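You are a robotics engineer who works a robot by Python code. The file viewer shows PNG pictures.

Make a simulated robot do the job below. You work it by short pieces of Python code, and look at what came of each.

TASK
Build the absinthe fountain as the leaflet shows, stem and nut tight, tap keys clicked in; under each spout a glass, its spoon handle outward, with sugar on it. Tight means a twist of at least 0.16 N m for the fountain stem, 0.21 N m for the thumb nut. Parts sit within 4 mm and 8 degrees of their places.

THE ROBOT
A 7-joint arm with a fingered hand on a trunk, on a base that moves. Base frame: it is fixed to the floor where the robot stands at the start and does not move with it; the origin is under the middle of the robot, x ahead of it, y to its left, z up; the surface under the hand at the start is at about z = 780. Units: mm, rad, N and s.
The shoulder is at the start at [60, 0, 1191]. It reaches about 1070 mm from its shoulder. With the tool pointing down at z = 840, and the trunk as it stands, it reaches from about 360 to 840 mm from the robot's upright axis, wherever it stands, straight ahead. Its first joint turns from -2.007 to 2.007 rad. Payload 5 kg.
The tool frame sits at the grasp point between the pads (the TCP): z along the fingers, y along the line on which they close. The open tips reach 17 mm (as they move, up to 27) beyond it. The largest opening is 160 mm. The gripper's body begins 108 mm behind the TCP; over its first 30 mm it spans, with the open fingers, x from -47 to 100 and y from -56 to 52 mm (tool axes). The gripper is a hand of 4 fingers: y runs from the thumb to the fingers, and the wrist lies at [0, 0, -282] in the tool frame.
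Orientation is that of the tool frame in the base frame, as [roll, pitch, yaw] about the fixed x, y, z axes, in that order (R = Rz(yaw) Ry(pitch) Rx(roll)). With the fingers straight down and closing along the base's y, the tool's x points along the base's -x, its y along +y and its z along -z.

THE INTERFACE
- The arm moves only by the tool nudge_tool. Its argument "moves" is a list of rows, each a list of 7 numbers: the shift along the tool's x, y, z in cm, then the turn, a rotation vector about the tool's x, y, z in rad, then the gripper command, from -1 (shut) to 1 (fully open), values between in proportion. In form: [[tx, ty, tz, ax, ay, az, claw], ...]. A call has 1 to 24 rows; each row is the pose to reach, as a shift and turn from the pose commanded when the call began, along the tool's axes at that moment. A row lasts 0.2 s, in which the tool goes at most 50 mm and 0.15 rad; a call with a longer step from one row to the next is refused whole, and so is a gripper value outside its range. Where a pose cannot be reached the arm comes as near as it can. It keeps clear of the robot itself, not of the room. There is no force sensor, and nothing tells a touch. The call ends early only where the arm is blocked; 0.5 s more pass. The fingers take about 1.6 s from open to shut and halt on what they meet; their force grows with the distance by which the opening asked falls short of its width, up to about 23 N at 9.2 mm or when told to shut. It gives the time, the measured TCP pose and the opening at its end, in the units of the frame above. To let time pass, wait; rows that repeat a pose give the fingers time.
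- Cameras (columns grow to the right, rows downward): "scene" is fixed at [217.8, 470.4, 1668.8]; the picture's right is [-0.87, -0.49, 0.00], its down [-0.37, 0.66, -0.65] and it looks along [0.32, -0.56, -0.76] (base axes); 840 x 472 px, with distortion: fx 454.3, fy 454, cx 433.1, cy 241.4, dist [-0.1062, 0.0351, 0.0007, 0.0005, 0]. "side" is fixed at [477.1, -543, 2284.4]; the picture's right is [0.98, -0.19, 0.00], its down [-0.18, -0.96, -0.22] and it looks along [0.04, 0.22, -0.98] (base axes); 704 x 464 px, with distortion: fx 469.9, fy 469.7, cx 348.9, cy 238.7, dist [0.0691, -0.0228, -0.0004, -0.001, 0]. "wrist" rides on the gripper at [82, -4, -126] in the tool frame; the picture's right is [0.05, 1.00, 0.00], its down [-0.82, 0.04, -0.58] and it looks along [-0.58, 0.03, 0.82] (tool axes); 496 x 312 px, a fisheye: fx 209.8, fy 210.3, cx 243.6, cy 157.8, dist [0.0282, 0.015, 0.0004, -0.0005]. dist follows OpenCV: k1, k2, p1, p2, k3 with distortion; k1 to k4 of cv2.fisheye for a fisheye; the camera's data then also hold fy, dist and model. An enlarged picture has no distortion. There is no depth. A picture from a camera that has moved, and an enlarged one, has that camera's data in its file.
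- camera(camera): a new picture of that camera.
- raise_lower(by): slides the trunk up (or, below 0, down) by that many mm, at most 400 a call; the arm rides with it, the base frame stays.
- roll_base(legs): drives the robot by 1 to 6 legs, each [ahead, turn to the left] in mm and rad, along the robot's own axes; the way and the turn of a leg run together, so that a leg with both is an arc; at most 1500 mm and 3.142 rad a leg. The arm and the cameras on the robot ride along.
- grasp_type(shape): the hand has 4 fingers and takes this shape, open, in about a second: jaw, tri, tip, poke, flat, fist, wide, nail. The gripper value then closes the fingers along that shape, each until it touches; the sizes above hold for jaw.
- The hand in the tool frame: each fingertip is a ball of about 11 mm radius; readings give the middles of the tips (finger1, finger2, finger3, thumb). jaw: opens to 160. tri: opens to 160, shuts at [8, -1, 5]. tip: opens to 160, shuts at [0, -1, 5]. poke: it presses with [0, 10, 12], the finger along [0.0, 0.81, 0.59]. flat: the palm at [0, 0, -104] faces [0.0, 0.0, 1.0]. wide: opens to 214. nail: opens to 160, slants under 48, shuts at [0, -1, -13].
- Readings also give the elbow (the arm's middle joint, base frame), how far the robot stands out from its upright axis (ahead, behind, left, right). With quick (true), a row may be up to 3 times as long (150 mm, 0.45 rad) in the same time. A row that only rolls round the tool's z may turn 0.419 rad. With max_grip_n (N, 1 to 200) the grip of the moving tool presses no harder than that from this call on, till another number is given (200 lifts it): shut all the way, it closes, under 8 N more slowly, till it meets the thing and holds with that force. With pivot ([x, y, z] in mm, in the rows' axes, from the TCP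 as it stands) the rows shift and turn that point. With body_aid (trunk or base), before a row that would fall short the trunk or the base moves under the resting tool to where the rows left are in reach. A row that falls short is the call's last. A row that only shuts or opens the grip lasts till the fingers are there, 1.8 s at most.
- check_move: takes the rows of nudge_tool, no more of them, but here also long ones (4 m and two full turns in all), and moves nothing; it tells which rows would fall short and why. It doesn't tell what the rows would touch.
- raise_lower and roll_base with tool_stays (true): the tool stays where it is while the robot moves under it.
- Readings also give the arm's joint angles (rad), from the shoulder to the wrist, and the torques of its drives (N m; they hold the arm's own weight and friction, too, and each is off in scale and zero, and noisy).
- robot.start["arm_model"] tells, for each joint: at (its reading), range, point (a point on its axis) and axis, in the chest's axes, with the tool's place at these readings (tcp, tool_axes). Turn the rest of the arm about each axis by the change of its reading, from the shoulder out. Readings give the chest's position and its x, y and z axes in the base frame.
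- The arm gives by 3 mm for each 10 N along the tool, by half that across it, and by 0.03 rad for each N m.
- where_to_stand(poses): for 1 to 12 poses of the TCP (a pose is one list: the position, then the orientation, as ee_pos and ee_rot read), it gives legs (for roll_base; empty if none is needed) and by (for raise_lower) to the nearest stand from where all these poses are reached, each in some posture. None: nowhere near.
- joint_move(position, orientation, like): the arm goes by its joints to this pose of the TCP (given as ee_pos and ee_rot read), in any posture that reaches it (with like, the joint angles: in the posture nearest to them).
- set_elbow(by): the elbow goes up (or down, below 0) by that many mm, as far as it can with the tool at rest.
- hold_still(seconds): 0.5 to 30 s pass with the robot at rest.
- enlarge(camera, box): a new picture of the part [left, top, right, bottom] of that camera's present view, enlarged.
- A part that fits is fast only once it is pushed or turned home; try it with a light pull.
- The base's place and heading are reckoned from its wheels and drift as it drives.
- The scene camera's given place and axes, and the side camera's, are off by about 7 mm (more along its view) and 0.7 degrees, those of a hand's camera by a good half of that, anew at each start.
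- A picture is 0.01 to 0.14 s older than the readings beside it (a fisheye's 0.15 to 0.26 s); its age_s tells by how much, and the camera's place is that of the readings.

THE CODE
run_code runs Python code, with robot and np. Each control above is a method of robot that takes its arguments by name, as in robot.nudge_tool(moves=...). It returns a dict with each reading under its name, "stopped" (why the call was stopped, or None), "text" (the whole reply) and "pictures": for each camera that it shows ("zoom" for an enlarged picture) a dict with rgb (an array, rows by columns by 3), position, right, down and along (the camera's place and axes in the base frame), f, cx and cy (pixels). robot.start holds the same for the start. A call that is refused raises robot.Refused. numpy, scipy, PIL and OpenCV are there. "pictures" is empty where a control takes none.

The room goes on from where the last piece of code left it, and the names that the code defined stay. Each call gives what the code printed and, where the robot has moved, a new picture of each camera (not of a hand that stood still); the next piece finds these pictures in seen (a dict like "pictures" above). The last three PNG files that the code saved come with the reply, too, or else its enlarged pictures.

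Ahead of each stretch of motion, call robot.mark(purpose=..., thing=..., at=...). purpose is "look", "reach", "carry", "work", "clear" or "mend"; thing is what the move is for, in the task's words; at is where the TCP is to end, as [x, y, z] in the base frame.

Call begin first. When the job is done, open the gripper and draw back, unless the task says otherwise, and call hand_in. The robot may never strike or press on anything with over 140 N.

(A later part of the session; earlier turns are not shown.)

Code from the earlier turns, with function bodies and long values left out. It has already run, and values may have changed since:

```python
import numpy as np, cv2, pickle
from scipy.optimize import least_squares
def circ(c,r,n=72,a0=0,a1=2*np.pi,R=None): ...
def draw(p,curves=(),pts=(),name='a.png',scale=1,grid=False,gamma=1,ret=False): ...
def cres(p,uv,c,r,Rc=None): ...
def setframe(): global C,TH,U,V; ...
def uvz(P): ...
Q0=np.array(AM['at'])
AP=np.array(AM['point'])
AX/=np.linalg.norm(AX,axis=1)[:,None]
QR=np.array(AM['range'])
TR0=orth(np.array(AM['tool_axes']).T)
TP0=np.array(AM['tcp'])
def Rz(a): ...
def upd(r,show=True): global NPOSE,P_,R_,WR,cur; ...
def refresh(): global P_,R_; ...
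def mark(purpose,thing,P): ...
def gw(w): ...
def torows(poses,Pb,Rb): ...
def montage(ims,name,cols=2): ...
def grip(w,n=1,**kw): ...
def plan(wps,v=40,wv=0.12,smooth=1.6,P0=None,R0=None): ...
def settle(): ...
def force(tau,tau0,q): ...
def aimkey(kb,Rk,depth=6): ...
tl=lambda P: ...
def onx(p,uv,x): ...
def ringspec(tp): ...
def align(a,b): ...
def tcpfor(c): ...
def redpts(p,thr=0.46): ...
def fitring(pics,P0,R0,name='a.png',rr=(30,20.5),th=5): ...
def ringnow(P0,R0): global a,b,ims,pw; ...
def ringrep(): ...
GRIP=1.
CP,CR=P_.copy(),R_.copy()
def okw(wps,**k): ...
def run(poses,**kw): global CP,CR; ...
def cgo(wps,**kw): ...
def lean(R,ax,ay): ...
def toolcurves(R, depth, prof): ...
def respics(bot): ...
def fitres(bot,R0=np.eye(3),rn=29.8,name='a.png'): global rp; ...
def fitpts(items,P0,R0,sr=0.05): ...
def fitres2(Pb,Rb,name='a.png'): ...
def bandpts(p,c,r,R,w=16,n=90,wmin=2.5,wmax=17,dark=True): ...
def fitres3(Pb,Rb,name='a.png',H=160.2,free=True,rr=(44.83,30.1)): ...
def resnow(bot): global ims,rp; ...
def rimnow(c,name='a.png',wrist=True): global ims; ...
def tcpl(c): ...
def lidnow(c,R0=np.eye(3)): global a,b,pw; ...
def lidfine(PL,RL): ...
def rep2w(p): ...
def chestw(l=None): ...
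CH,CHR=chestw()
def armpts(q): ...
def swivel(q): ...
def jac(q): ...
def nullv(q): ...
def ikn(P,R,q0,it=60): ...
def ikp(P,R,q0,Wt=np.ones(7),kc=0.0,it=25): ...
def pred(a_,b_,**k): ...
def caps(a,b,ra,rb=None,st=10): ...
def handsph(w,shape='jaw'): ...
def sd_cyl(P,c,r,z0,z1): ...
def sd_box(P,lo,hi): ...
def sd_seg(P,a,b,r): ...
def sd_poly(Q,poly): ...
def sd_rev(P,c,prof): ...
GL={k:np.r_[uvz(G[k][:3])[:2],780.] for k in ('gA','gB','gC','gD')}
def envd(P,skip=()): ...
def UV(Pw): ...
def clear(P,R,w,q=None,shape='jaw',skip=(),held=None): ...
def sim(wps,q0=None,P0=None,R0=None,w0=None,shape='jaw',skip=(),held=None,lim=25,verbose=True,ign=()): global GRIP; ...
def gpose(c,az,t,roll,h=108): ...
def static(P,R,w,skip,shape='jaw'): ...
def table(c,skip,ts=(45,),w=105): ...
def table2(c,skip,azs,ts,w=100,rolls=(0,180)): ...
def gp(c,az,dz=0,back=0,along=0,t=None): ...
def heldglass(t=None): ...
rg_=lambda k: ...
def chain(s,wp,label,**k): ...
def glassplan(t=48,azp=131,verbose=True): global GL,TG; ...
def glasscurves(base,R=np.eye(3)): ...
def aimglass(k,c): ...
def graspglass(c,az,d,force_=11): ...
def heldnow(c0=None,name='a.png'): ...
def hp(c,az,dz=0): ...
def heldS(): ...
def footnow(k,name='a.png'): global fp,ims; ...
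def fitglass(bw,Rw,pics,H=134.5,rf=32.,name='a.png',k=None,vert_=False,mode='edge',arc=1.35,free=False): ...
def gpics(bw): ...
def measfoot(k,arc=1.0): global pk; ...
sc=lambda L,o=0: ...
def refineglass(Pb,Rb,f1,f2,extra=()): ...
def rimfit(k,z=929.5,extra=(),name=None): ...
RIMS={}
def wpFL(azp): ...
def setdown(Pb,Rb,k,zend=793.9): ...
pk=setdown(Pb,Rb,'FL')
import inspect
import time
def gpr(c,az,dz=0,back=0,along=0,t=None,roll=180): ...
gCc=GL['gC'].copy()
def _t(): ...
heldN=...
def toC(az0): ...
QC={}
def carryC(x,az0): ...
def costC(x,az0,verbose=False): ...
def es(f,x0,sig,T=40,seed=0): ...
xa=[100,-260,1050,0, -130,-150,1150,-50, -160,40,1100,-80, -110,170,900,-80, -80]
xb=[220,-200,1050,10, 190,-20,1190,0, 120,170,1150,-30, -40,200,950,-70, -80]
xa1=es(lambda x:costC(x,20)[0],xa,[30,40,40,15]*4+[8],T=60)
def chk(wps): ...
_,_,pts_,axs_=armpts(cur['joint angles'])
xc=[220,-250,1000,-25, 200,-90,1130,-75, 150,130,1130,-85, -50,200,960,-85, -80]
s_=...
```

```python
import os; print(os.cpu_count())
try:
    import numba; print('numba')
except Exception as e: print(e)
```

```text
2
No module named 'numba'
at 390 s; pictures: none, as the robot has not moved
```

```python
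_K=[np.array([[0,-a[2],a[1]],[a[2],0,-a[0]],[-a[1],a[0],0]])/np.linalg.norm(a) for a in np.array(AX,float)]; _K2=[k@k for k in _K]; _I3=np.eye(3)
_AP=np.array(AP,float); _AX=np.array(AX,float); _Q0=np.array(Q0,float)
def fkf(q):
    R=_I3; t=np.zeros(3); pts=np.empty((7,3)); axs=np.empty((7,3)); d=q-_Q0; s=np.sin(d); c=1-np.cos(d)
    for i in range(7):
        pts[i]=R@_AP[i]+t; axs[i]=R@_AX[i]; R=R@(_I3+s[i]*_K[i]+c[i]*_K2[i]); t=pts[i]-R@_AP[i]
    return R@TP0+t,R@TR0,pts,axs
def ikf(P,R,q0,it=8):
    Pl=CHR.T@(P-CH); Rl=CHR.T@R; q=np.array(q0,float)
    for k in range(it+1):
        p,r,pts,axs=fkf(q); E=Rl@r.T; w_=np.array([E[2,1]-E[1,2],E[0,2]-E[2,0],E[1,0]-E[0,1]])*.5; sn=np.linalg.norm(w_)
        if sn>1e-9: w_*=np.arctan2(sn,(np.trace(E)-1)/2)/sn
        e=np.concatenate([Pl-p,300*w_]); ne=np.linalg.norm(e)
        if ne<.5 or k==it: break
        d=p-pts; J=np.empty((6,7)); J[0]=axs[:,1]*d[:,2]-axs[:,2]*d[:,1]; J[1]=axs[:,2]*d[:,0]-axs[:,0]*d[:,2]; J[2]=axs[:,0]*d[:,1]-axs[:,1]*d[:,0]; J[3:]=300*axs.T
        dq=J.T@np.linalg.solve(J@J.T+np.eye(6),e); q=q+dq*min(1,.3/(abs(dq).max()+1e-9))
    return q,ne,CH+pts@CHR.T
_HS={}
def hsph(w,shape):
    k=(int(round(w/4))*4,shape)
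    if k not in _HS:
        h=handsph(*k); _HS[k]=(np.vstack([v[::2] if len(v)>12 and n!='palm' else v for n,v in h.items()]+[v[-2:] for n,v in h.items() if len(v)>12]),np.concatenate([[n]*len(v[::2] if len(v)>12 and n!='palm' else v) for n,v in h.items()]+[[n]*2 for n,v in h.items() if len(v)>12]))
    return _HS[k]
def simf(wps,q0,P0,R0,w0,shape='jaw',skip=(),held=None,v=40):
    global GRIP
    g0=GRIP; GRIP=gw(w0); ps=plan(wps,v,.135,2.2,P0,R0); GRIP=g0
    q=np.array(q0,float); qs=[q]; errs=[]; S=[]; lab=[]; row=[]; tt=np.linspace(0,1,10)[:,None]
    for i,(P,R,g) in enumerate(ps):
        q,e,pts=ikf(P,R,q); qs.append(q); errs.append(e)
        h,l=hsph((g+1)*80,shape); s=[np.c_[P+h[:,:3]@R.T,h[:,3]],np.c_[pts[5]+tt*(pts[3]-pts[5]),50+12*tt],np.c_[pts[3]+tt[::3]*(pts[2]-pts[3]),np.full(4,68)]]; ll=[l,['fore']*10,['upper']*4]
        if held is not None: s.append(np.c_[P+held[:,:3]@R.T,held[:,3]]); ll.append(['held']*len(held))
        s=np.vstack(s); S.append(s); lab+=ll; row.append(np.full(len(s),i))
    S=np.vstack(S); lab=np.concatenate(lab); row=np.concatenate(row); D=envd(UV(S[:,:3]),skip); names=list(D); M=np.array([D[k] for k in names])-S[:,3]
    if 'chest' in names: M[names.index('chest'),lab=='upper']=1e3
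    qs=np.array(qs); marg=np.minimum(qs-QR[:,0],QR[:,1]-qs).min(1)
    return dict(q=q,qs=qs,P=ps[-1][0],R=ps[-1][1],w=(ps[-1][2]+1)*80,err=max(errs),marg=marg,M=M,names=names,lab=lab,row=row,n=len(ps))
def report(s,lim=40,ign=()):
    o=[]
    for j,k in enumerate(s['names']):
        for pn in np.unique(s['lab'][s['M'][j]<lim]):
            if (pn,k) in ign: continue
            m=np.where(s['lab']==pn,s['M'][j],1e3); i=m.argmin(); o.append((int(round(m[i])),int(s['row'][i]),'%s/%s'%(pn,k)))
    print('rows',s['n'],'err %.1f'%s['err'],'marg %.2f'%s['marg'].min(),'q',s['q'].round(2),'sw %.0f'%swivel(s['q']),'dqmax %.2f'%abs(np.diff(s['qs'],axis=0)).max(),sorted(o)[:10])
def pathcost(s,lim=42,ends=(3,4),endlim=(0,22),soft=()):
    M=s['M'].copy(); r=s['row']; n=s['n']
    for pn,k in soft:
        if k in s['names']: M[s['names'].index(k),(s['lab']==pn)&((r<ends[0]+2)|(r>n-ends[1]-4))]=1e3
    m=np.full(n,1e3); np.minimum.at(m,r,M.min(0)); L=np.full(n,float(lim)); L[:ends[0]]=endlim[0]; L[n-ends[1]:]=endlim[1]
    dq=abs(np.diff(s['qs'],axis=0)); vio=np.maximum(0,L-m)
    return n+.4*vio.max()+.1*vio.sum()+100*np.maximum(0,.25-s['marg']).max()+10*np.maximum(0,.25-s['marg']).sum()+min(s['err'],30)+.5*dq.sum()+30*max(0,dq.max()-.25)
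heldS2=heldN[::2]
def costC(x,az0,verbose=False):
    s0=QC[az0]; s=simf(carryC(x,az0),s0['q'],s0['P'],s0['R'],60,held=heldS2,skip=('gC',))
    if verbose: report(s)
    return pathcost(s,soft=[('held','table'),('held','plinth'),('held','wall')])+5*max(0,.3-s['qs'][:,1].min())*10,s
t0_=time.time(); print(costC(np.array(xc,float),20,True)[0],time.time()-t0_)
xc1=es(lambda x:costC(x,20)[0],xc,[30,50,40,20]*4+[8],T=70)
c_,s_=costC(xc1,20,True); print(s_['qs'][::2].round(2))
```

```text
rows 38 err 0.4 marg -0.40 q [-1.49  0.72 -0.41  2.21  2.86 -1.04  1.37] sw -15 dqmax 0.93 [(1, 0, 'held/table'), (13, 37, 'held/plinth'), (25, 0, 'f30/wall'), (28, 32, 'held/tapNL'), (34, 11, 'wrist/stem'), (38, 0, 'held/wall')]
250.18649652738708 0.09898114204406738
evals 534 cost 65.7 [ 209. -583.  963.  -41.  209.  -74. 1130.  -79.  106.  229. 1084.  -86.  -57.  129.  829. -137. -135.]
rows 46 err 0.4 marg 0.25 q [-1.7   1.69 -1.45  1.81  0.1   2.21  2.65] sw -91 dqmax 0.25 [(1, 0, 'held/table'), (13, 45, 'held/plinth'), (19, 42, 'thumb/FL'), (24, 45, 'cam/tapNL'), (25, 0, 'f30/wall'), (32, 40, 'held/tapNL'), (32, 45, 'thumb/stem'), (38, 0, 'held/wall')]
[[ 1.01  1.31  1.    1.62 -0.5   0.27  0.5 ]
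 [ 1.01  1.29  1.01  1.63 -0.5   0.28  0.51]
 [ 1.03  1.22  1.01  1.66 -0.47  0.26  0.57]
 [ 1.03  1.06  0.92  1.69 -0.35  0.12  0.78]
 [ 0.95  0.91  0.76  1.67 -0.2   0.02  0.97]
 [ 0.78  0.78  0.5   1.6  -0.03  0.    1.14]
 [ 0.5   0.73  0.11  1.49  0.12  0.07  1.32]
 [ 0.1   0.62 -0.29  1.63  0.24  0.05  1.52]
 [-0.41  0.61 -0.76  1.75  0.31  0.13  1.71]
 [-0.82  0.71 -1.13  1.8   0.31  0.29  1.89]
 [-1.1   0.84 -1.36  1.79  0.27  0.53  2.03]
 [-1.26  0.96 -1.5   1.72  0.18  0.81  2.14]
 [-1.35  1.05 -1.57  1.6   0.08  1.11  2.22]
 [-1.41  1.1  -1.61  1.47 -0.03  1.38  2.26]
 [-1.53  1.15 -1.63  1.46 -0.09  1.54  2.31]
 [-1.62  1.19 -1.63  1.4  -0.15  1.71  2.35]
 [-1.67  1.23 -1.61  1.3  -0.24  1.92  2.37]
 [-1.69  1.27 -1.58  1.22 -0.32  2.12  2.39]
 [-1.7   1.35 -1.56  1.33 -0.29  2.2   2.48]
 [-1.7   1.44 -1.52  1.45 -0.22  2.26  2.57]
 [-1.68  1.53 -1.48  1.57 -0.12  2.31  2.65]
 [-1.65  1.63 -1.44  1.65 -0.    2.31  2.69]
 [-1.68  1.67 -1.45  1.75  0.08  2.24  2.66]
 [-1.7   1.69 -1.45  1.81  0.1   2.21  2.65]]
at 390 s; pictures: none, as the robot has not moved
```

```python
for az0 in (-10,-5):
    QC[az0]=sim(toC(az0)+[(*gp(gCc,az0),90)],w0=98)
def costC2(x,az0,verbose=False):
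    c,s=costC(x,az0,verbose)
    c+=40*np.maximum(0,.3-abs(s['qs'][:,5])).max()+3*np.maximum(0,.3-abs(s['qs'][:,5])).sum()+.3*max(0,-100-x[-1])
    return c,s
xd=[235,-290,860,-45, 210,-200,1080,-80, 170,110,1120,-85, -50,200,940,-85, -80]
for az0 in (0,-10):
    c_,s_=costC2(np.array(xd,float),az0,True); print(c_)
print(s_['qs'][::2].round(2))
xd1=es(lambda x:costC2(x,0)[0],xd,[25,40,40,15]*4+[8],T=70)
c_,s_=costC2(xd1,0,True); print(s_['qs'][::2].round(2))
```

```text
rows 27 ikerr 0.2 margin 0.45 q [ 0.66  0.98  0.6   1.88  0.12 -0.44  1.02] sw 29 [(9, 25, 'f30/gC'), (10, 26, 'thumb/gC'), (11, 0, 'f30/FL'), (13, 2, 'thumb/FR'), (14, 1, 'thumb/FL'), (15, 26, 'f0/gC'), (16, 0, 'cam/tapFL'), (18, 0, 'f0/FL')]
rows 26 ikerr 0.2 margin 0.50 q [ 0.73  1.02  0.66  1.85 -0.02 -0.36  0.97] sw 32 [(9, 24, 'f30/gC'), (10, 25, 'thumb/gC'), (11, 0, 'f30/FL'), (13, 2, 'thumb/FR'), (14, 1, 'thumb/FL'), (15, 25, 'f0/gC'), (16, 0, 'cam/tapFL'), (18, 0, 'f0/FL')]
rows 40 err 0.4 marg -0.19 q [-0.9   0.69  0.24  2.21  2.59 -1.35  1.8 ] sw 9 dqmax 0.29 [(1, 0, 'held/table'), (13, 39, 'held/plinth'), (17, 10, 'fore/stem'), (18, 10, 'wrist/stem'), (31, 34, 'held/tapNL'), (35, 0, 'held/wall'), (38, 26, 'held/tapFL'), (39, 0, 'f30/wall')]
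175.29573964486494
rows 39 err 0.3 marg -0.19 q [-0.87  0.69  0.27  2.21  2.58 -1.37  1.82] sw 10 dqmax 0.28 [(1, 0, 'held/table'), (13, 38, 'held/plinth'), (17, 9, 'fore/stem'), (18, 9, 'wrist/stem'), (31, 33, 'held/tapNL'), (35, 1, 'held/wall'), (38, 25, 'held/tapFL')]
167.69147442770193
[[ 0.66  0.98  0.6   1.88  0.12 -0.44  1.02]
 [ 0.66  0.95  0.6   1.89  0.13 -0.43  1.02]
 [ 0.63  0.88  0.58  1.92  0.2  -0.42  1.04]
 [ 0.41  0.76  0.42  1.96  0.61 -0.56  1.09]
 [ 0.18  0.7   0.27  1.94  1.08 -0.64  1.04]
 [ 0.    0.59  0.2   1.9   1.63 -0.75  0.83]
 [-0.09  0.51  0.22  1.8   2.09 -1.02  0.71]
 [-0.18  0.48  0.22  1.63  2.42 -1.35  0.73]
 [-0.29  0.48  0.23  1.57  2.57 -1.57  0.85]
 [-0.42  0.5   0.24  1.52  2.7  -1.74  0.99]
 [-0.55  0.54  0.24  1.42  2.83 -1.92  1.13]
 [-0.7   0.6   0.21  1.29  2.99 -2.12  1.28]
 [-0.78  0.58  0.22  1.4   3.03 -2.11  1.41]
 [-0.84  0.55  0.24  1.59  3.04 -2.02  1.52]
 [-0.91  0.55  0.26  1.73  3.04 -1.94  1.64]
 [-0.98  0.59  0.29  1.83  3.05 -1.86  1.76]
 [-0.97  0.62  0.31  1.95  2.93 -1.71  1.78]
 [-0.95  0.66  0.31  2.07  2.79 -1.55  1.8 ]
 [-0.92  0.7   0.29  2.15  2.66 -1.43  1.83]
 [-0.88  0.69  0.27  2.21  2.59 -1.38  1.82]]
evals 657 cost 52.1 [ 231. -346.  854.  -48.  179. -238. 1106.  -79.  209.  156. 1084.  -45.  -39.  193.  866.  -55.  -74.]
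rows 42 err 0.4 marg 0.27 q [-0.89  0.67  0.28  2.26  2.49 -1.34  1.82] sw 10 dqmax 0.25 [(1, 0, 'held/table'), (13, 41, 'held/plinth'), (35, 0, 'held/wall'), (39, 0, 'f30/wall')]
[[ 0.81  1.07  0.73  1.82 -0.15 -0.25  0.92]
 [ 0.81  1.04  0.73  1.83 -0.14 -0.24  0.92]
 [ 0.79  0.96  0.71  1.86 -0.07 -0.26  0.96]
 [ 0.59  0.82  0.52  1.92  0.29 -0.44  1.08]
 [ 0.36  0.75  0.33  1.92  0.7  -0.54  1.1 ]
 [ 0.14  0.71  0.15  1.87  1.17 -0.59  1.  ]
 [-0.    0.57  0.09  1.88  1.67 -0.68  0.77]
 [-0.07  0.46  0.13  1.84  2.06 -0.9   0.63]
 [-0.14  0.39  0.15  1.74  2.36 -1.19  0.61]
 [-0.22  0.35  0.18  1.71  2.47 -1.34  0.66]
 [-0.31  0.33  0.24  1.76  2.46 -1.36  0.71]
 [-0.4   0.34  0.29  1.77  2.45 -1.38  0.75]
 [-0.49  0.37  0.34  1.75  2.44 -1.41  0.77]
 [-0.58  0.42  0.39  1.69  2.43 -1.45  0.79]
 [-0.65  0.43  0.4   1.77  2.42 -1.46  0.91]
 [-0.73  0.44  0.4   1.92  2.42 -1.46  1.12]
 [-0.82  0.48  0.39  2.04  2.43 -1.47  1.34]
 [-0.92  0.55  0.39  2.12  2.46 -1.48  1.55]
 [-0.98  0.63  0.37  2.16  2.52 -1.47  1.71]
 [-0.97  0.68  0.32  2.19  2.59 -1.43  1.82]
 [-0.91  0.68  0.3   2.24  2.54 -1.37  1.83]
 [-0.89  0.67  0.28  2.26  2.49 -1.34  1.82]]
at 390 s; pictures: none, as the robot has not moved
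```

```python
xd2=es(lambda x:costC2(x,0)[0],xd1,[15,25,25,10]*4+[5],T=50,seed=3)
c_,s_=costC2(xd2,0,True)
print(chk(toC(0)+[(*gp(gCc,0),90)]+carryC(xd2,0))['text'][:300])
# robustness: start with other elbow angles
def shift_sw(q,P,R,d):
    for _ in range(10):
        n=nullv(q); q1=ikf(P,R,q+n*.02)[0]; sg=np.sign(swivel(q1)-swivel(q)); q=ikf(P,R,q+n*sg*d/10)[0]
    return q
for d_ in (-.3,.3):
    q_=shift_sw(QC[0]['q'],QC[0]['P'],QC[0]['R'],d_); print('start sw %.0f'%swivel(q_),q_.round(2)); report(simf(carryC(xd2,0),q_,QC[0]['P'],QC[0]['R'],60,held=heldS2,skip=('gC',)))
s_=simf(toC(0),cur['joint angles'],CP,CR,98); report(s_,30); print(s_['qs'][::2].round(2))
```

```text
evals 632 cost 52.1 [ 231. -340.  852.  -48.  185. -238. 1105.  -79.  207.  157. 1085.  -45.  -36.  194.  865.  -53.  -75.]
rows 42 err 0.4 marg 0.26 q [-0.88  0.68  0.29  2.26  2.51 -1.35  1.82] sw 11 dqmax 0.25 [(1, 0, 'held/table'), (13, 41, 'held/plinth'), (35, 0, 'held/wall'), (39, 0, 'f30/wall')]
would fall short: row 8, 10 (row 8: the arm is stretched; short by 53.0 mm and 4.119 rad; another posture of the arm reaches the last pose; with body_aid the robot looks for a place from which the rows are in reach)
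fingertips at the last pose, as now bent (base frame): [[437.0, -190.0, 939.0], [441
start sw 33 [ 0.76  1.03  0.66  1.82 -0.32 -0.27  1.15]
rows 42 err 0.4 marg 0.21 q [-1.09  0.65  0.06  2.26  2.56 -1.22  1.7 ] sw 2 dqmax 0.31 [(1, 0, 'held/table'), (13, 41, 'held/plinth'), (35, 0, 'held/wall'), (38, 10, 'fore/stem'), (39, 0, 'f30/wall')]
start sw 40 [ 0.85  1.1   0.78  1.82  0.03 -0.25  0.69]
rows 42 err 0.4 marg 0.29 q [-0.72  0.72  0.46  2.26  2.48 -1.47  1.92] sw 17 dqmax 0.21 [(1, 0, 'held/table'), (13, 41, 'held/plinth'), (35, 0, 'held/wall'), (39, 0, 'f30/wall')]
rows 24 err 0.4 marg 0.55 q [ 0.92  0.97  0.79  1.96 -0.16 -0.25  0.93] sw 36 dqmax 0.16 [(10, 0, 'f30/FL'), (13, 2, 'thumb/FR'), (14, 2, 'thumb/FL'), (16, 0, 'cam/tapFL'), (18, 0, 'f0/FL'), (21, 0, 'thumb/stem'), (26, 23, 'f0/gC'), (26, 23, 'thumb/gC'), (27, 0, 'palm/FR'), (27, 23, 'f30/gC')]
[[ 0.43  1.4   1.12  1.43 -1.02  1.7  -0.95]
 [ 0.44  1.4   1.12  1.39 -1.01  1.71 -0.93]
 [ 0.47  1.39  1.14  1.34 -0.97  1.71 -0.89]
 [ 0.54  1.39  1.16  1.3  -0.91  1.64 -0.76]
 [ 0.62  1.38  1.19  1.29 -0.83  1.5  -0.57]
 [ 0.79  1.33  1.23  1.39 -0.75  1.33 -0.37]
 [ 0.94  1.27  1.25  1.48 -0.68  1.17 -0.18]
 [ 1.08  1.23  1.25  1.62 -0.61  0.91  0.06]
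 [ 1.17  1.16  1.21  1.78 -0.55  0.6   0.32]
 [ 1.21  1.06  1.12  1.92 -0.46  0.27  0.59]
 [ 1.15  0.93  0.98  2.01 -0.31 -0.03  0.83]
 [ 0.99  0.94  0.84  1.99 -0.21 -0.2   0.91]
 [ 0.92  0.97  0.79  1.96 -0.16 -0.25  0.93]]
at 390 s; pictures: scene, wrist, side
```

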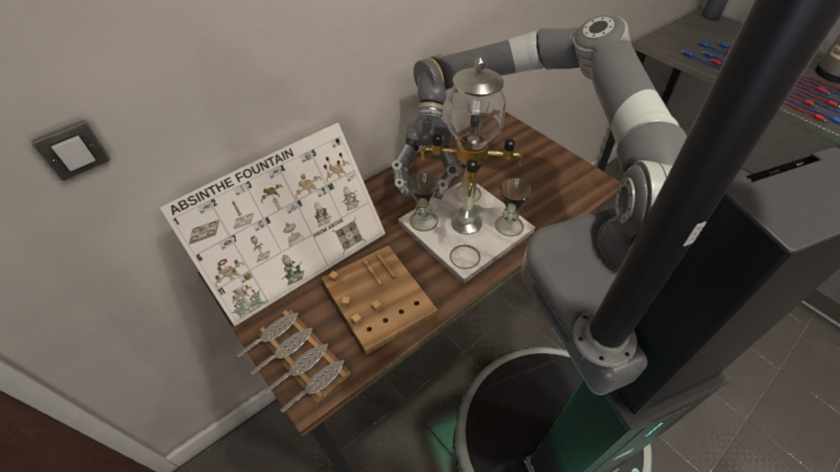

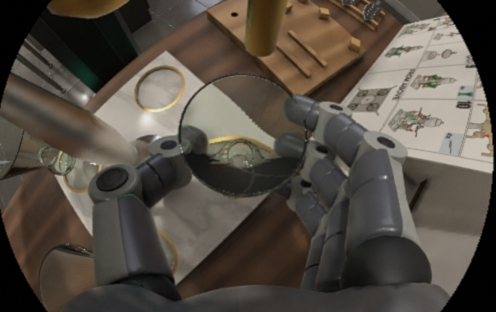

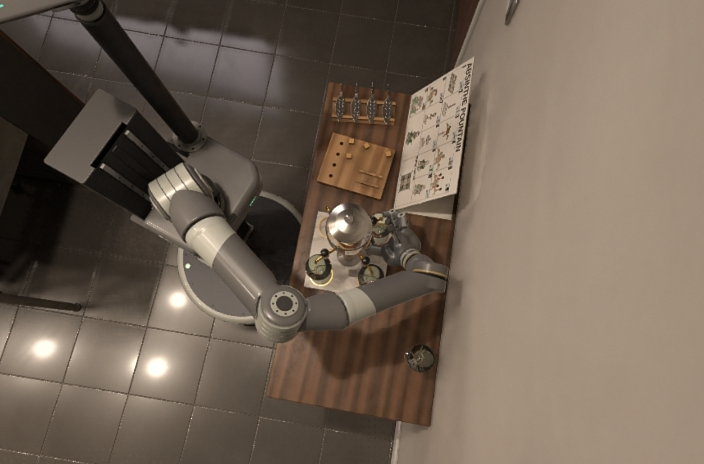

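```python
w_=toC(0); print(okw(w_))
mark('clear','glass',w_[1][0])
grip(97,max_grip_n=200); print(cur['fingertips'])
mark('reach','glass',gp(gCc,0)[0])
cgo(w_); settle()
print(np.round(cur['joint angles'],2),swivel(cur['joint angles']),uvz(P_))
dC=aimglass('gC',gCc)
```

```text
(True, 'every row is in reach')
t 391.7 stop None uvz [ 81.6  75.4 900. ] ori z=[-0.495  0.541 -0.68 ] ydir=42.7 yz=0.003 w 95.1 
  q [0.431, 1.398, 1.119, 1.426, -1.018, 1.703, -0.948] tau [-1.66, -26.04, 10.73, -3.73, 1.22, 0.9, -0.07]
  cmd [ 80.9  74.9 900.2] err [ 0.7  0.4 -0.2] [ 0.006 -0.005 -0.005] rows 1 tips [-0.5, 59.2, 6.1] [0.3, -62.0, 3.7]
[[29.8, 59.1, 6.6], [-0.5, 59.2, 6.1], [-29.9, 59.1, 6.3], [0.3, -62.0, 3.7]]
t 396.8 stop None uvz [ 207.7 -282.   922.9] ori z=[ 0.77   0.003 -0.638] ydir=-89.8 yz=-0.000 w 102.8 
  q [0.946, 0.977, 0.808, 1.967, -0.126, -0.255, 0.869] tau [-1.72, -23.01, 7.1, -6.99, -0.44, -1.35, -0.21]
  cmd [ 208.1 -281.3  922.6] err [-0.4 -0.7  0.3] [ 0.    -0.006  0.003] rows 24 tips [0.0, 62.5, 5.6] [0.2, -64.0, 4.8]
[ 0.94  0.98  0.81  1.97 -0.12 -0.26  0.87] 37.43597987184735 [ 207.64  -281.893  922.8  ]
offset uvz [0.2 1.5 0. ] r 37.9 54 0.95
at 397 s; pictures: scene, wrist, side, a.png
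```

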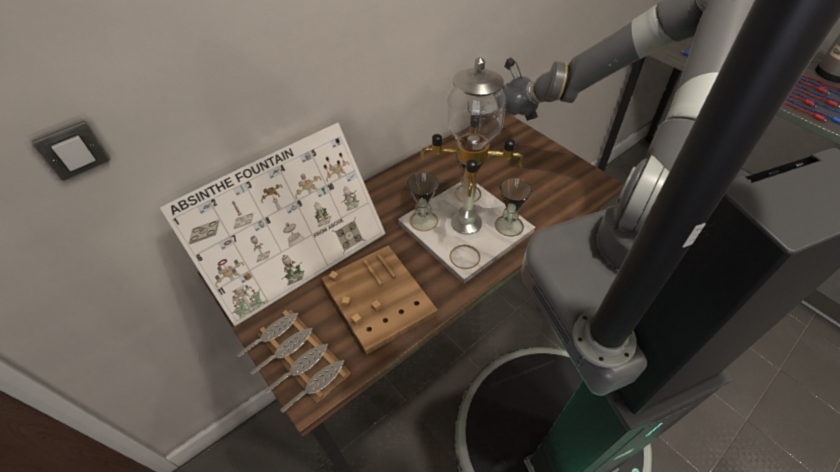

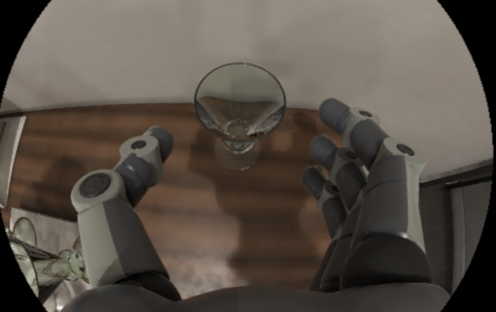

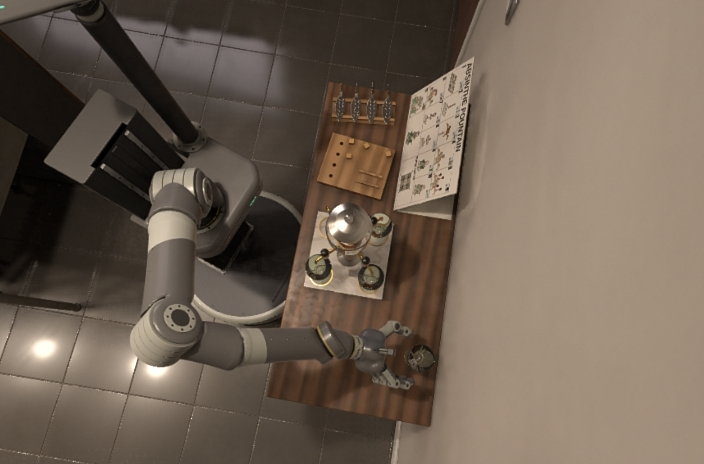

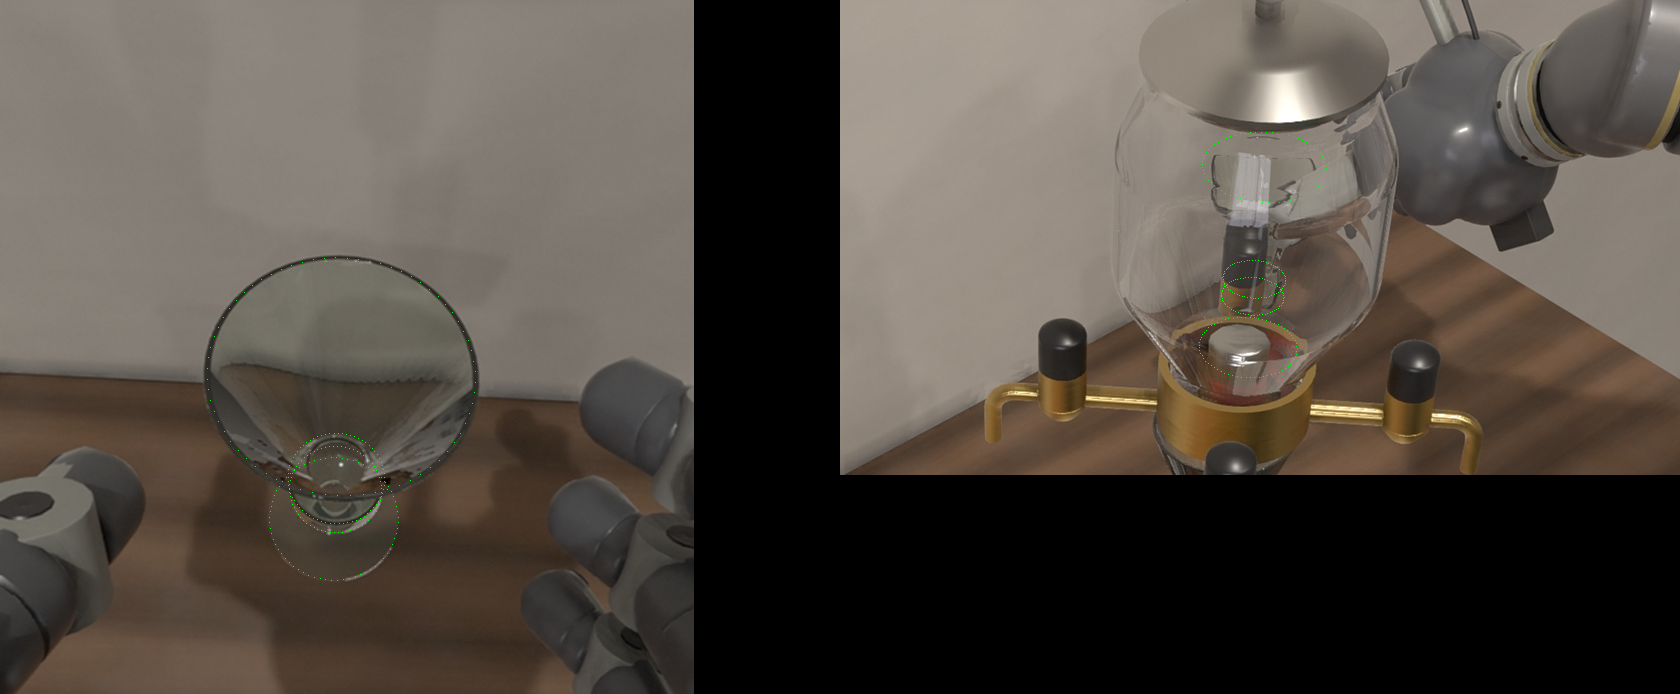

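```python
RIMS['FL']=rimfit('FL'); RIMS['FR']=rimfit('FR'); RIMS['NR']=rimfit('NR')
r_=chk([(*gp(gCc,0),90)]+carryC(xd2,0)); print(r_['text'][:300])
if r_['text'].startswith('every'):
    graspglass(gCc,0,dC*.7)
    mark('carry','glass',gp(rg_('NL'),-75)[0])
    cgo([(CP+[0,0,36],CR,None,14)]); settle()
    hb,hR=heldnow()
```

```text
FL rim [ 78.59  79.14 929.29] 0.65
FR rim [ 78.87 -79.42 929.15] 0.63
NR rim [-77.53 -76.74 929.37] 0.56
every row is in reach
fingertips at the last pose, as now bent (base frame): [[412.0, -187.0, 939.0], [414.0, -167.0, 916.0], [416.0, -149.0, 893.0], [539.0, -180.0, 918.0]]
t 399.2 stop None uvz [ 249.1 -281.3  886.2] ori z=[ 0.771  0.001 -0.637] ydir=-89.9 yz=0.000 w 88.7 
  q [0.829, 1.08, 0.75, 1.824, -0.11, -0.255, 0.853] tau [-1.73, -26.04, 7.44, -6.85, -0.44, -1.33, -0.05]
  cmd [ 250.4 -281.3  887.2] err [-1.2 -0.1 -1. ] [-0.    -0.007  0.001] rows 7 tips [0.1, 54.6, 6.5] [-0.6, -56.2, 3.3]
t 400.7 stop None uvz [ 249.1 -281.1  885.7] ori z=[ 0.771 -0.001 -0.637] ydir=-90.0 yz=0.000 w 50.5 
  q [0.829, 1.08, 0.75, 1.824, -0.108, -0.255, 0.853] tau [-1.34, -25.9, 7.88, -7.87, -0.61, -1.51, -0.11]
  cmd [ 249.9 -281.3  886.8] err [-0.8  0.1 -1.1] [-0.    -0.004 -0.001] rows 1 tips [-1.0, 35.1, 5.6] [0.1, -38.0, 3.2]
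[[29.7, 37.7, 7.2], [-1.0, 35.1, 5.6], [-29.4, 30.4, 5.8], [0.1, -38.0, 3.2]]
t 402.0 stop None uvz [ 249.5 -282.7  923.3] ori z=[ 0.764  0.004 -0.645] ydir=-89.9 yz=-0.005 w 49.4 
  q [0.836, 0.995, 0.77, 1.843, -0.086, -0.192, 0.86] tau [-1.4, -25.72, 8.24, -7.91, -0.52, -1.62, -0.15]
  cmd [ 249.9 -281.3  922.8] err [-0.4 -1.4  0.5] [0.005 0.006 0.001] rows 5 tips [-1.0, 35.1, 5.6] [0.1, -38.0, 3.2]
rim(tool) [ 24.   -0.8 -16.3] base [ 255.5 -283.2  817.5] axis [-0.023  0.007  1.   ] 48 1.0
at 403 s; pictures: scene, wrist, side, a.png
```

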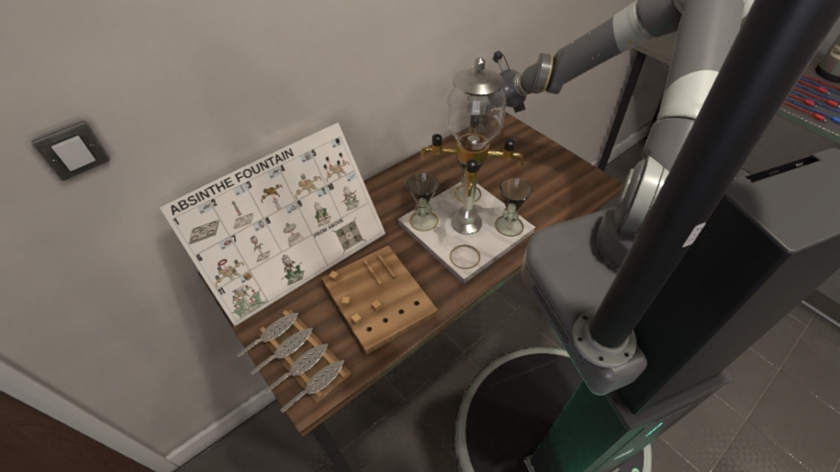

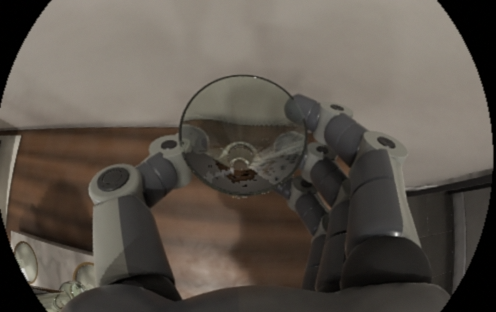

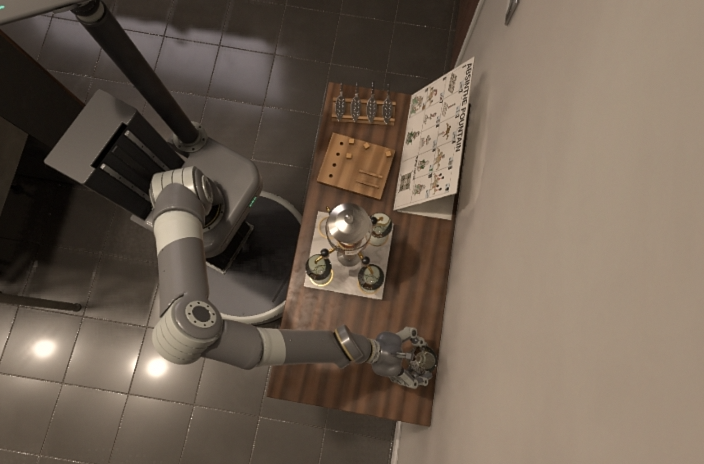

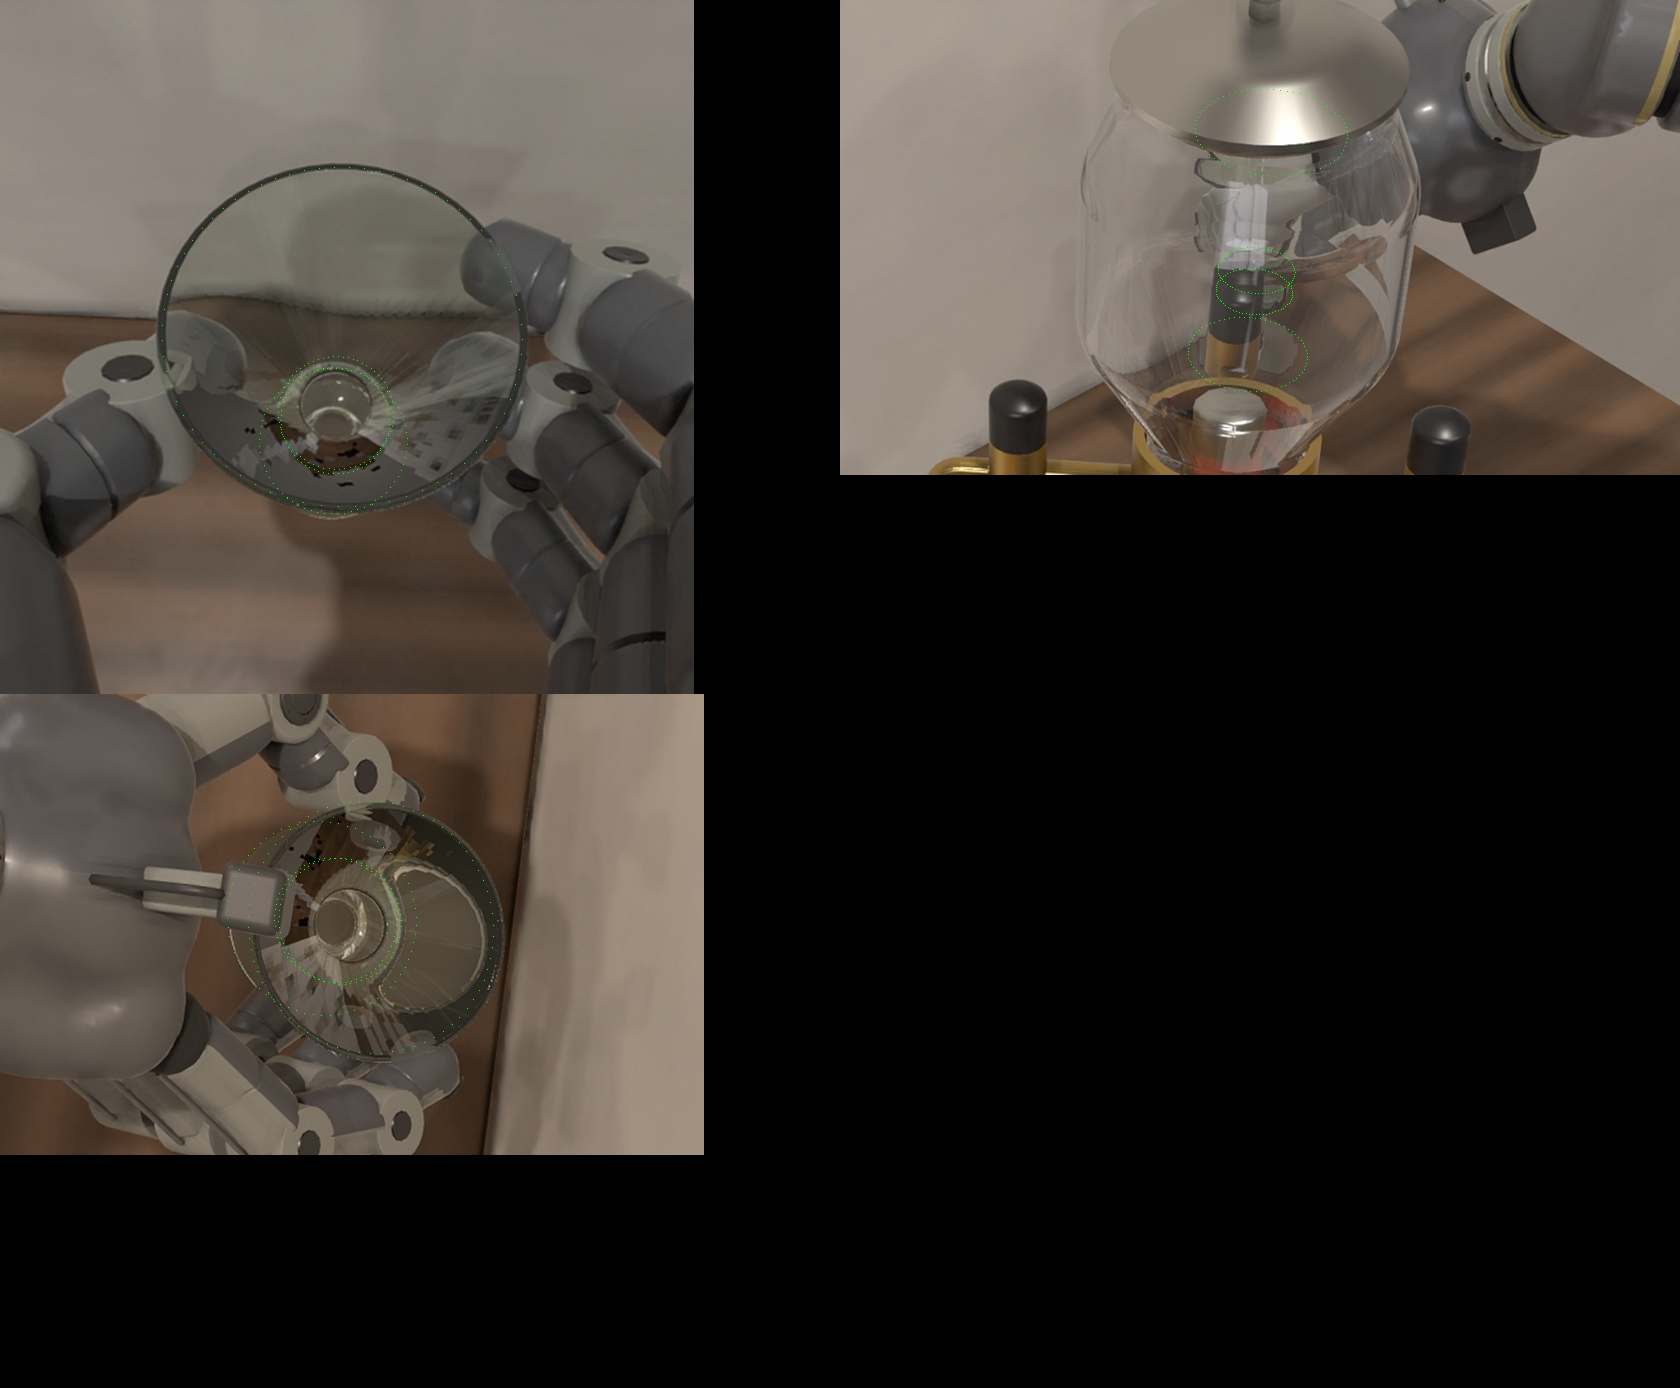

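```python
del GL['gC']
NLc=rg_('NL')
wC=[(*hp(xd2[0:3],xd2[3]),None),(*hp(xd2[4:7],xd2[7]),None),(*hp(xd2[8:11],xd2[11]),None),(*hp(xd2[12:15],xd2[15]),None),(*hp(NLc+[-12,43,0],-75,22),None,30),(*hp(NLc,-75,16),None,18),(*hp(NLc,-75,9),None,5)]
s_=simf(wC,cur['joint angles'],CP,CR,50,held=heldS()); report(s_,45)
m_=np.full(s_['n'],1e3); np.minimum.at(m_,s_['row'],s_['M'].min(0)); print(m_.round(0))
j_=s_['names'].index('stem'); m_=np.full(s_['n'],1e3); np.minimum.at(m_,s_['row'],s_['M'][j_]); print(m_.round(0))
print(okw(wC))
```

```text
rows 41 err 0.2 marg 0.28 q [-0.85  0.69  0.31  2.27  2.47 -1.32  1.84] sw 11 dqmax 0.25 [(6, 40, 'held/plinth'), (25, 40, 'held/table'), (33, 40, 'cam/tapNL'), (36, 0, 'held/wall'), (40, 0, 'f30/wall'), (40, 29, 'held/FL'), (42, 34, 'held/tapNL'), (43, 40, 'held/stem'), (44, 34, 'held/tray'), (45, 33, 'f30/tapNL')]
[36. 39. 42. 46. 49. 53. 56. 58. 50. 47. 54. 70. 72. 74. 75. 77. 72. 57. 47. 46. 55. 73. 76. 56. 56. 68. 67. 62. 42. 40. 62. 68. 58. 45. 32. 20. 16. 14. 10.
  6.  6.]
[160. 145. 127. 110.  96.  85.  72.  58.  50.  47.  54.  72.  93. 116. 109.  91.  72.  57.  47.  46.  55.  73.  96. 119. 119. 102.  88.  83.  79.  83.  99.
 109. 117. 109.  96.  83.  67.  52.  44.  43.  43.]
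(True, 'every row is in reach')
at 403 s; pictures: scene, wrist, side
```

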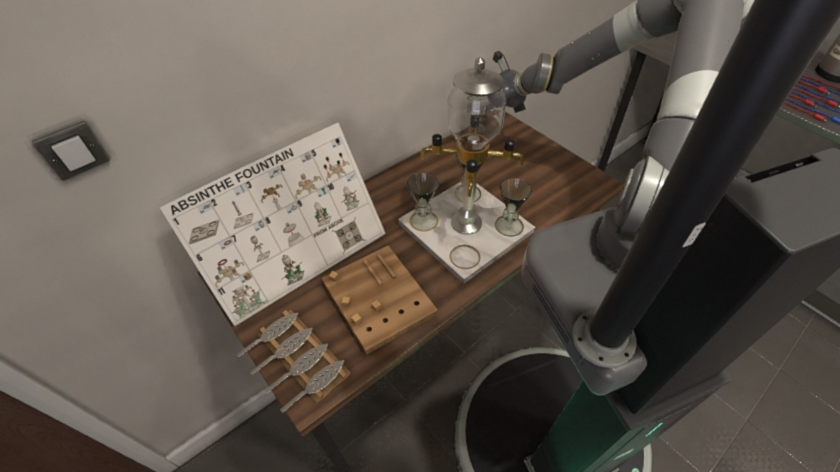

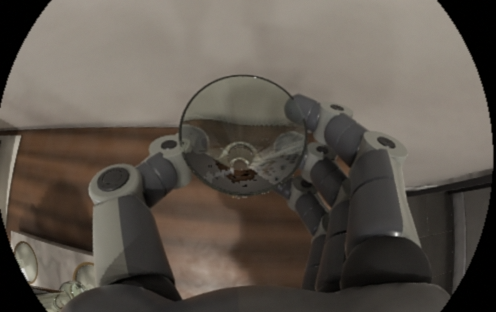

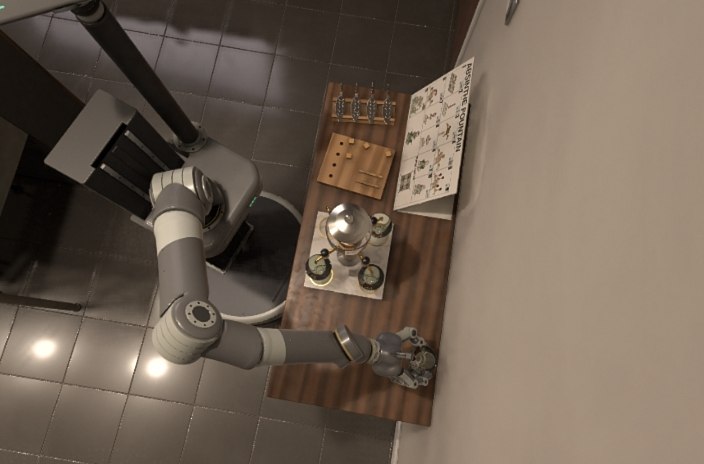

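```python
ps_=plan(wC,40,.135,2.2,CP,CR)
run(ps_[:17],alpha=0); print('pred',s_['qs'][17].round(2))
s2_=None
q_=np.array(cur['joint angles'])
if abs(q_-s_['qs'][17]).max()<.3 and not cur['stopped']:
    run(ps_[17:]); settle(); print('pred',s_['q'].round(2))
    Pb,Rb=measfoot('NL')
```

```text
t 406.4 stop None uvz [ 189.5 -127.3 1206.4] ori z=[ 0.263 -0.7   -0.664] ydir=-160.0 yz=-0.012 w 47.9 
  q [-0.264, 0.34, 0.244, 1.735, 2.475, -1.342, 0.688] tau [-1.43, -21.78, -2.35, -13.83, -2.1, -1.24, -0.12]
  cmd [ 189.5 -129.6 1205.4] err [0.  2.4 1. ] [ 0.002  0.    -0.004] rows 17 tips [-1.0, 35.1, 5.6] [-0.2, -36.8, 3.7]
pred [-0.24  0.34  0.27  1.74  2.47 -1.34  0.69]
t 411.5 stop None uvz [-79.9  82.6 912.5] ori z=[ 0.201 -0.723 -0.661] ydir=-165.0 yz=-0.011 w 47.6 
  q [-0.859, 0.686, 0.304, 2.26, 2.475, -1.323, 1.84] tau [-0.7, -19.58, -0.95, -4.32, -0.5, -1.82, -0.09]
  cmd [-79.7  81.8 911.2] err [-0.2  0.8  1.3] [-0.001  0.001  0.   ] rows 24 tips [-1.0, 35.1, 5.6] [-0.2, -36.8, 3.7]
pred [-0.85  0.69  0.31  2.27  2.47 -1.32  1.84]
by reading [-78.8  79.2 806.8]
base [-80.2   80.86 814.15] axis [-0.005  0.032  0.999] H 132.6 rf 32.2 [24, 5] 35 inl 0.62 foot inl 0.51
at 412 s; pictures: scene, wrist, side, a.png
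```

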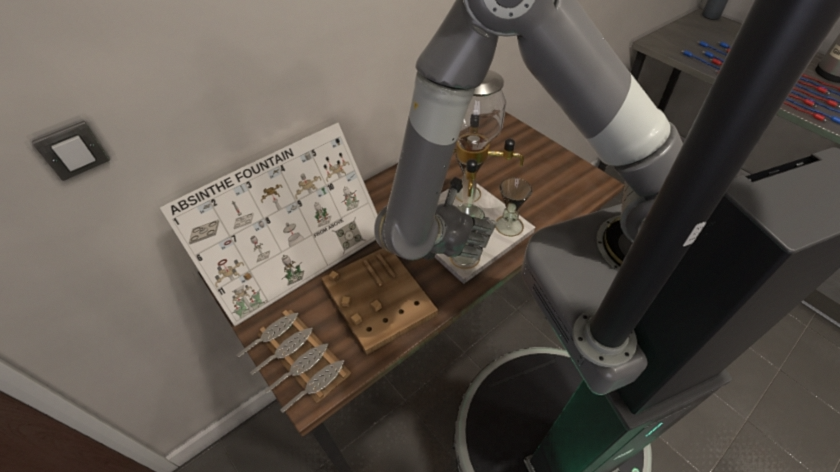

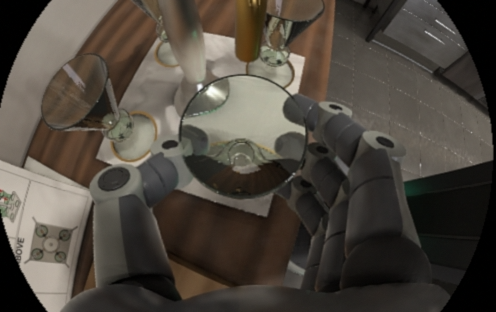

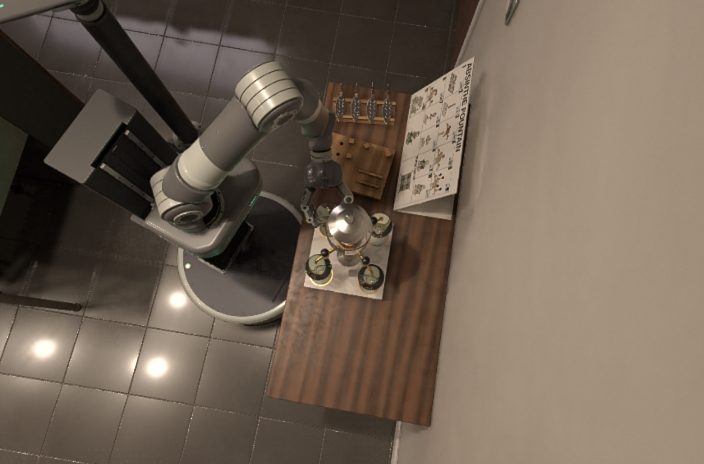

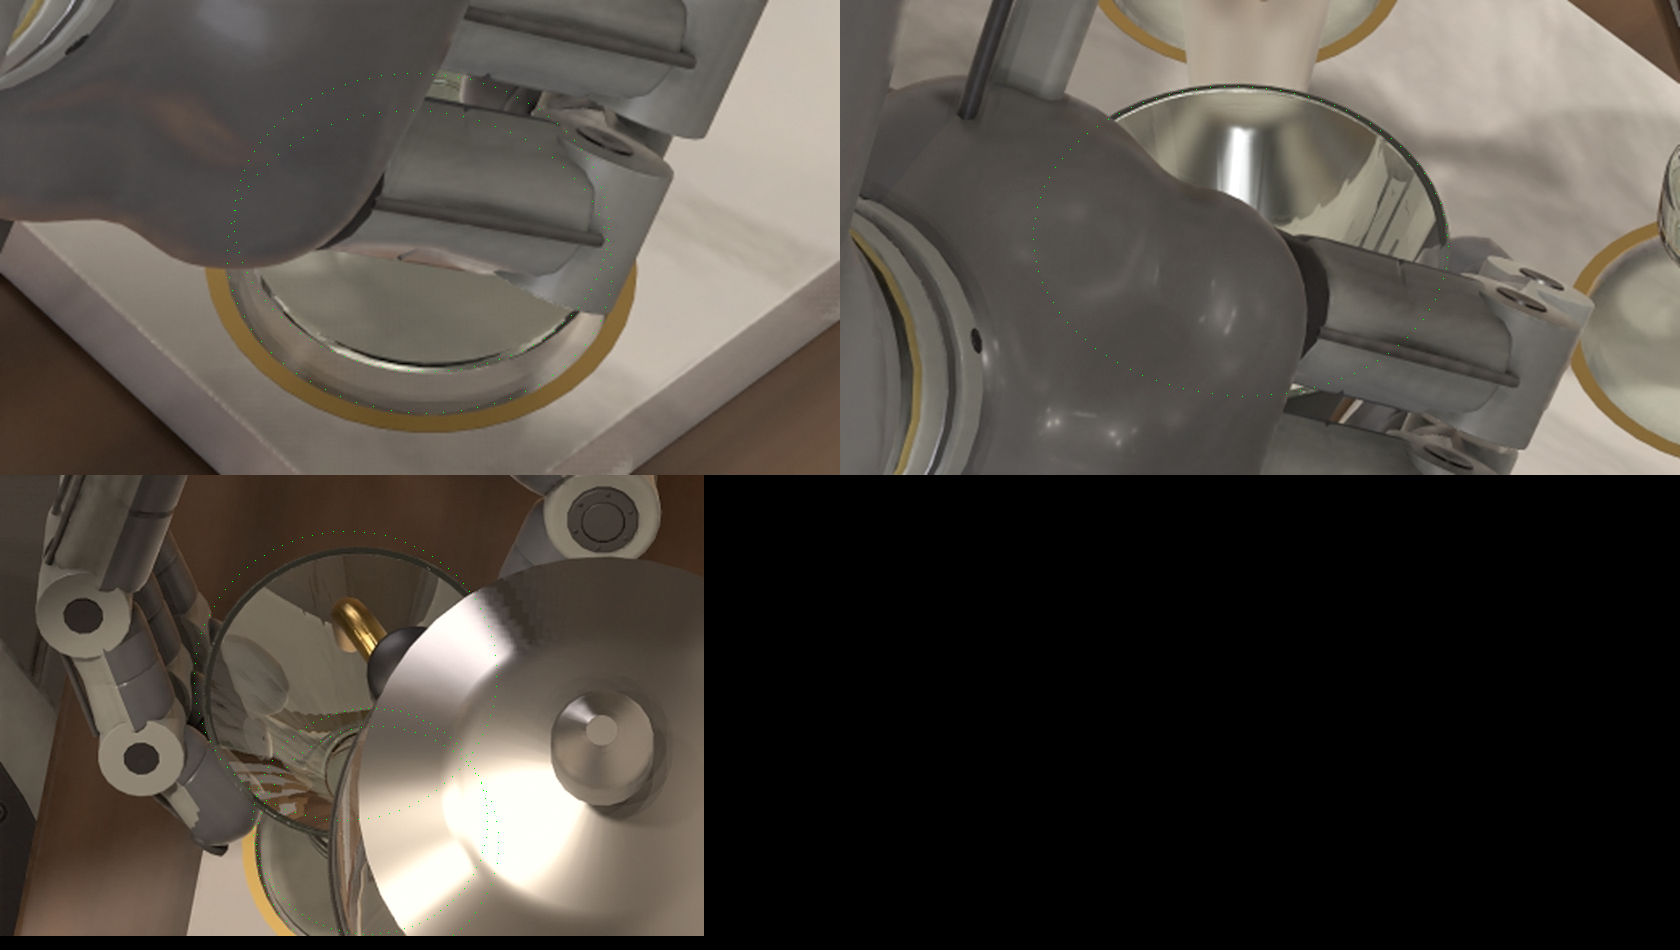

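```python
hb2,hR2=heldnow((hb,hR),name='b.png')
def fit_vis():
    bw=P_+R_@hb2; Rb=R_@hR2; pf=pk['foot']; p1,p2=pk['rim']
    c=bw+Rb[:,2]*134.5; f=bw+Rb[:,2]*2.4
    def sel(p,uv,fn): uv=np.array(uv); return uv[fn(uv)]
    for w in (12,7):
        u1=sel(p1,bandpts(p1,c,38,Rb,w=w,wmin=1,wmax=12,n=120) if 'n' in inspect.signature(bandpts).parameters else bandpts(p1,c,38,Rb,w=w,wmin=1,wmax=12),lambda u:(u[:,0]>290)&(u[:,1]<255)&(u[:,1]<u[:,0]*.6-50))
        u2=sel(p2,bandpts(p2,c,38,Rb,w=w,wmin=1,wmax=12),lambda u:(u[:,0]<455)&((u[:,1]<170)|(u[:,0]<320)))
        s=least_squares(lambda x:np.r_[cres(p1,u1,c+x,38,Rb),cres(p2,u2,c+x,38,Rb)],np.zeros(3),loss='soft_l1',f_scale=.7); c=c+s.x
    print('rim',uvz(c).round(1),'by reading',uvz(bw+Rb[:,2]*134.5).round(1),len(u1),len(u2),(abs(s.fun)<1).mean())
    f=c-Rb[:,2]*132.1
    montage([draw(pf,[circ(f,32.2,120,) ],ret=True,gamma=.8),draw(p1,[circ(c,38,120)],ret=True,gamma=.8),draw(p2,[circ(c,38,120),circ(f,32.2,120)],ret=True,gamma=.8)],'a.png',2)
    print('foot',uvz(f).round(1))
    return c,f,Rb
cN,fN,RbN=fit_vis()
```

```text
rim(tool) [ 23.5  -0.8 -17.7] base [-78.1  73.7 807.5] axis [-0.005  0.052  0.999] 45 1.0
rim [-77.7  82.7 942.3] by reading [-78.8  80.6 941.8] 38 9 0.8936170212765957
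foot [-77.1  75.9 810.4]
at 412 s; pictures: b.png, a.png
```

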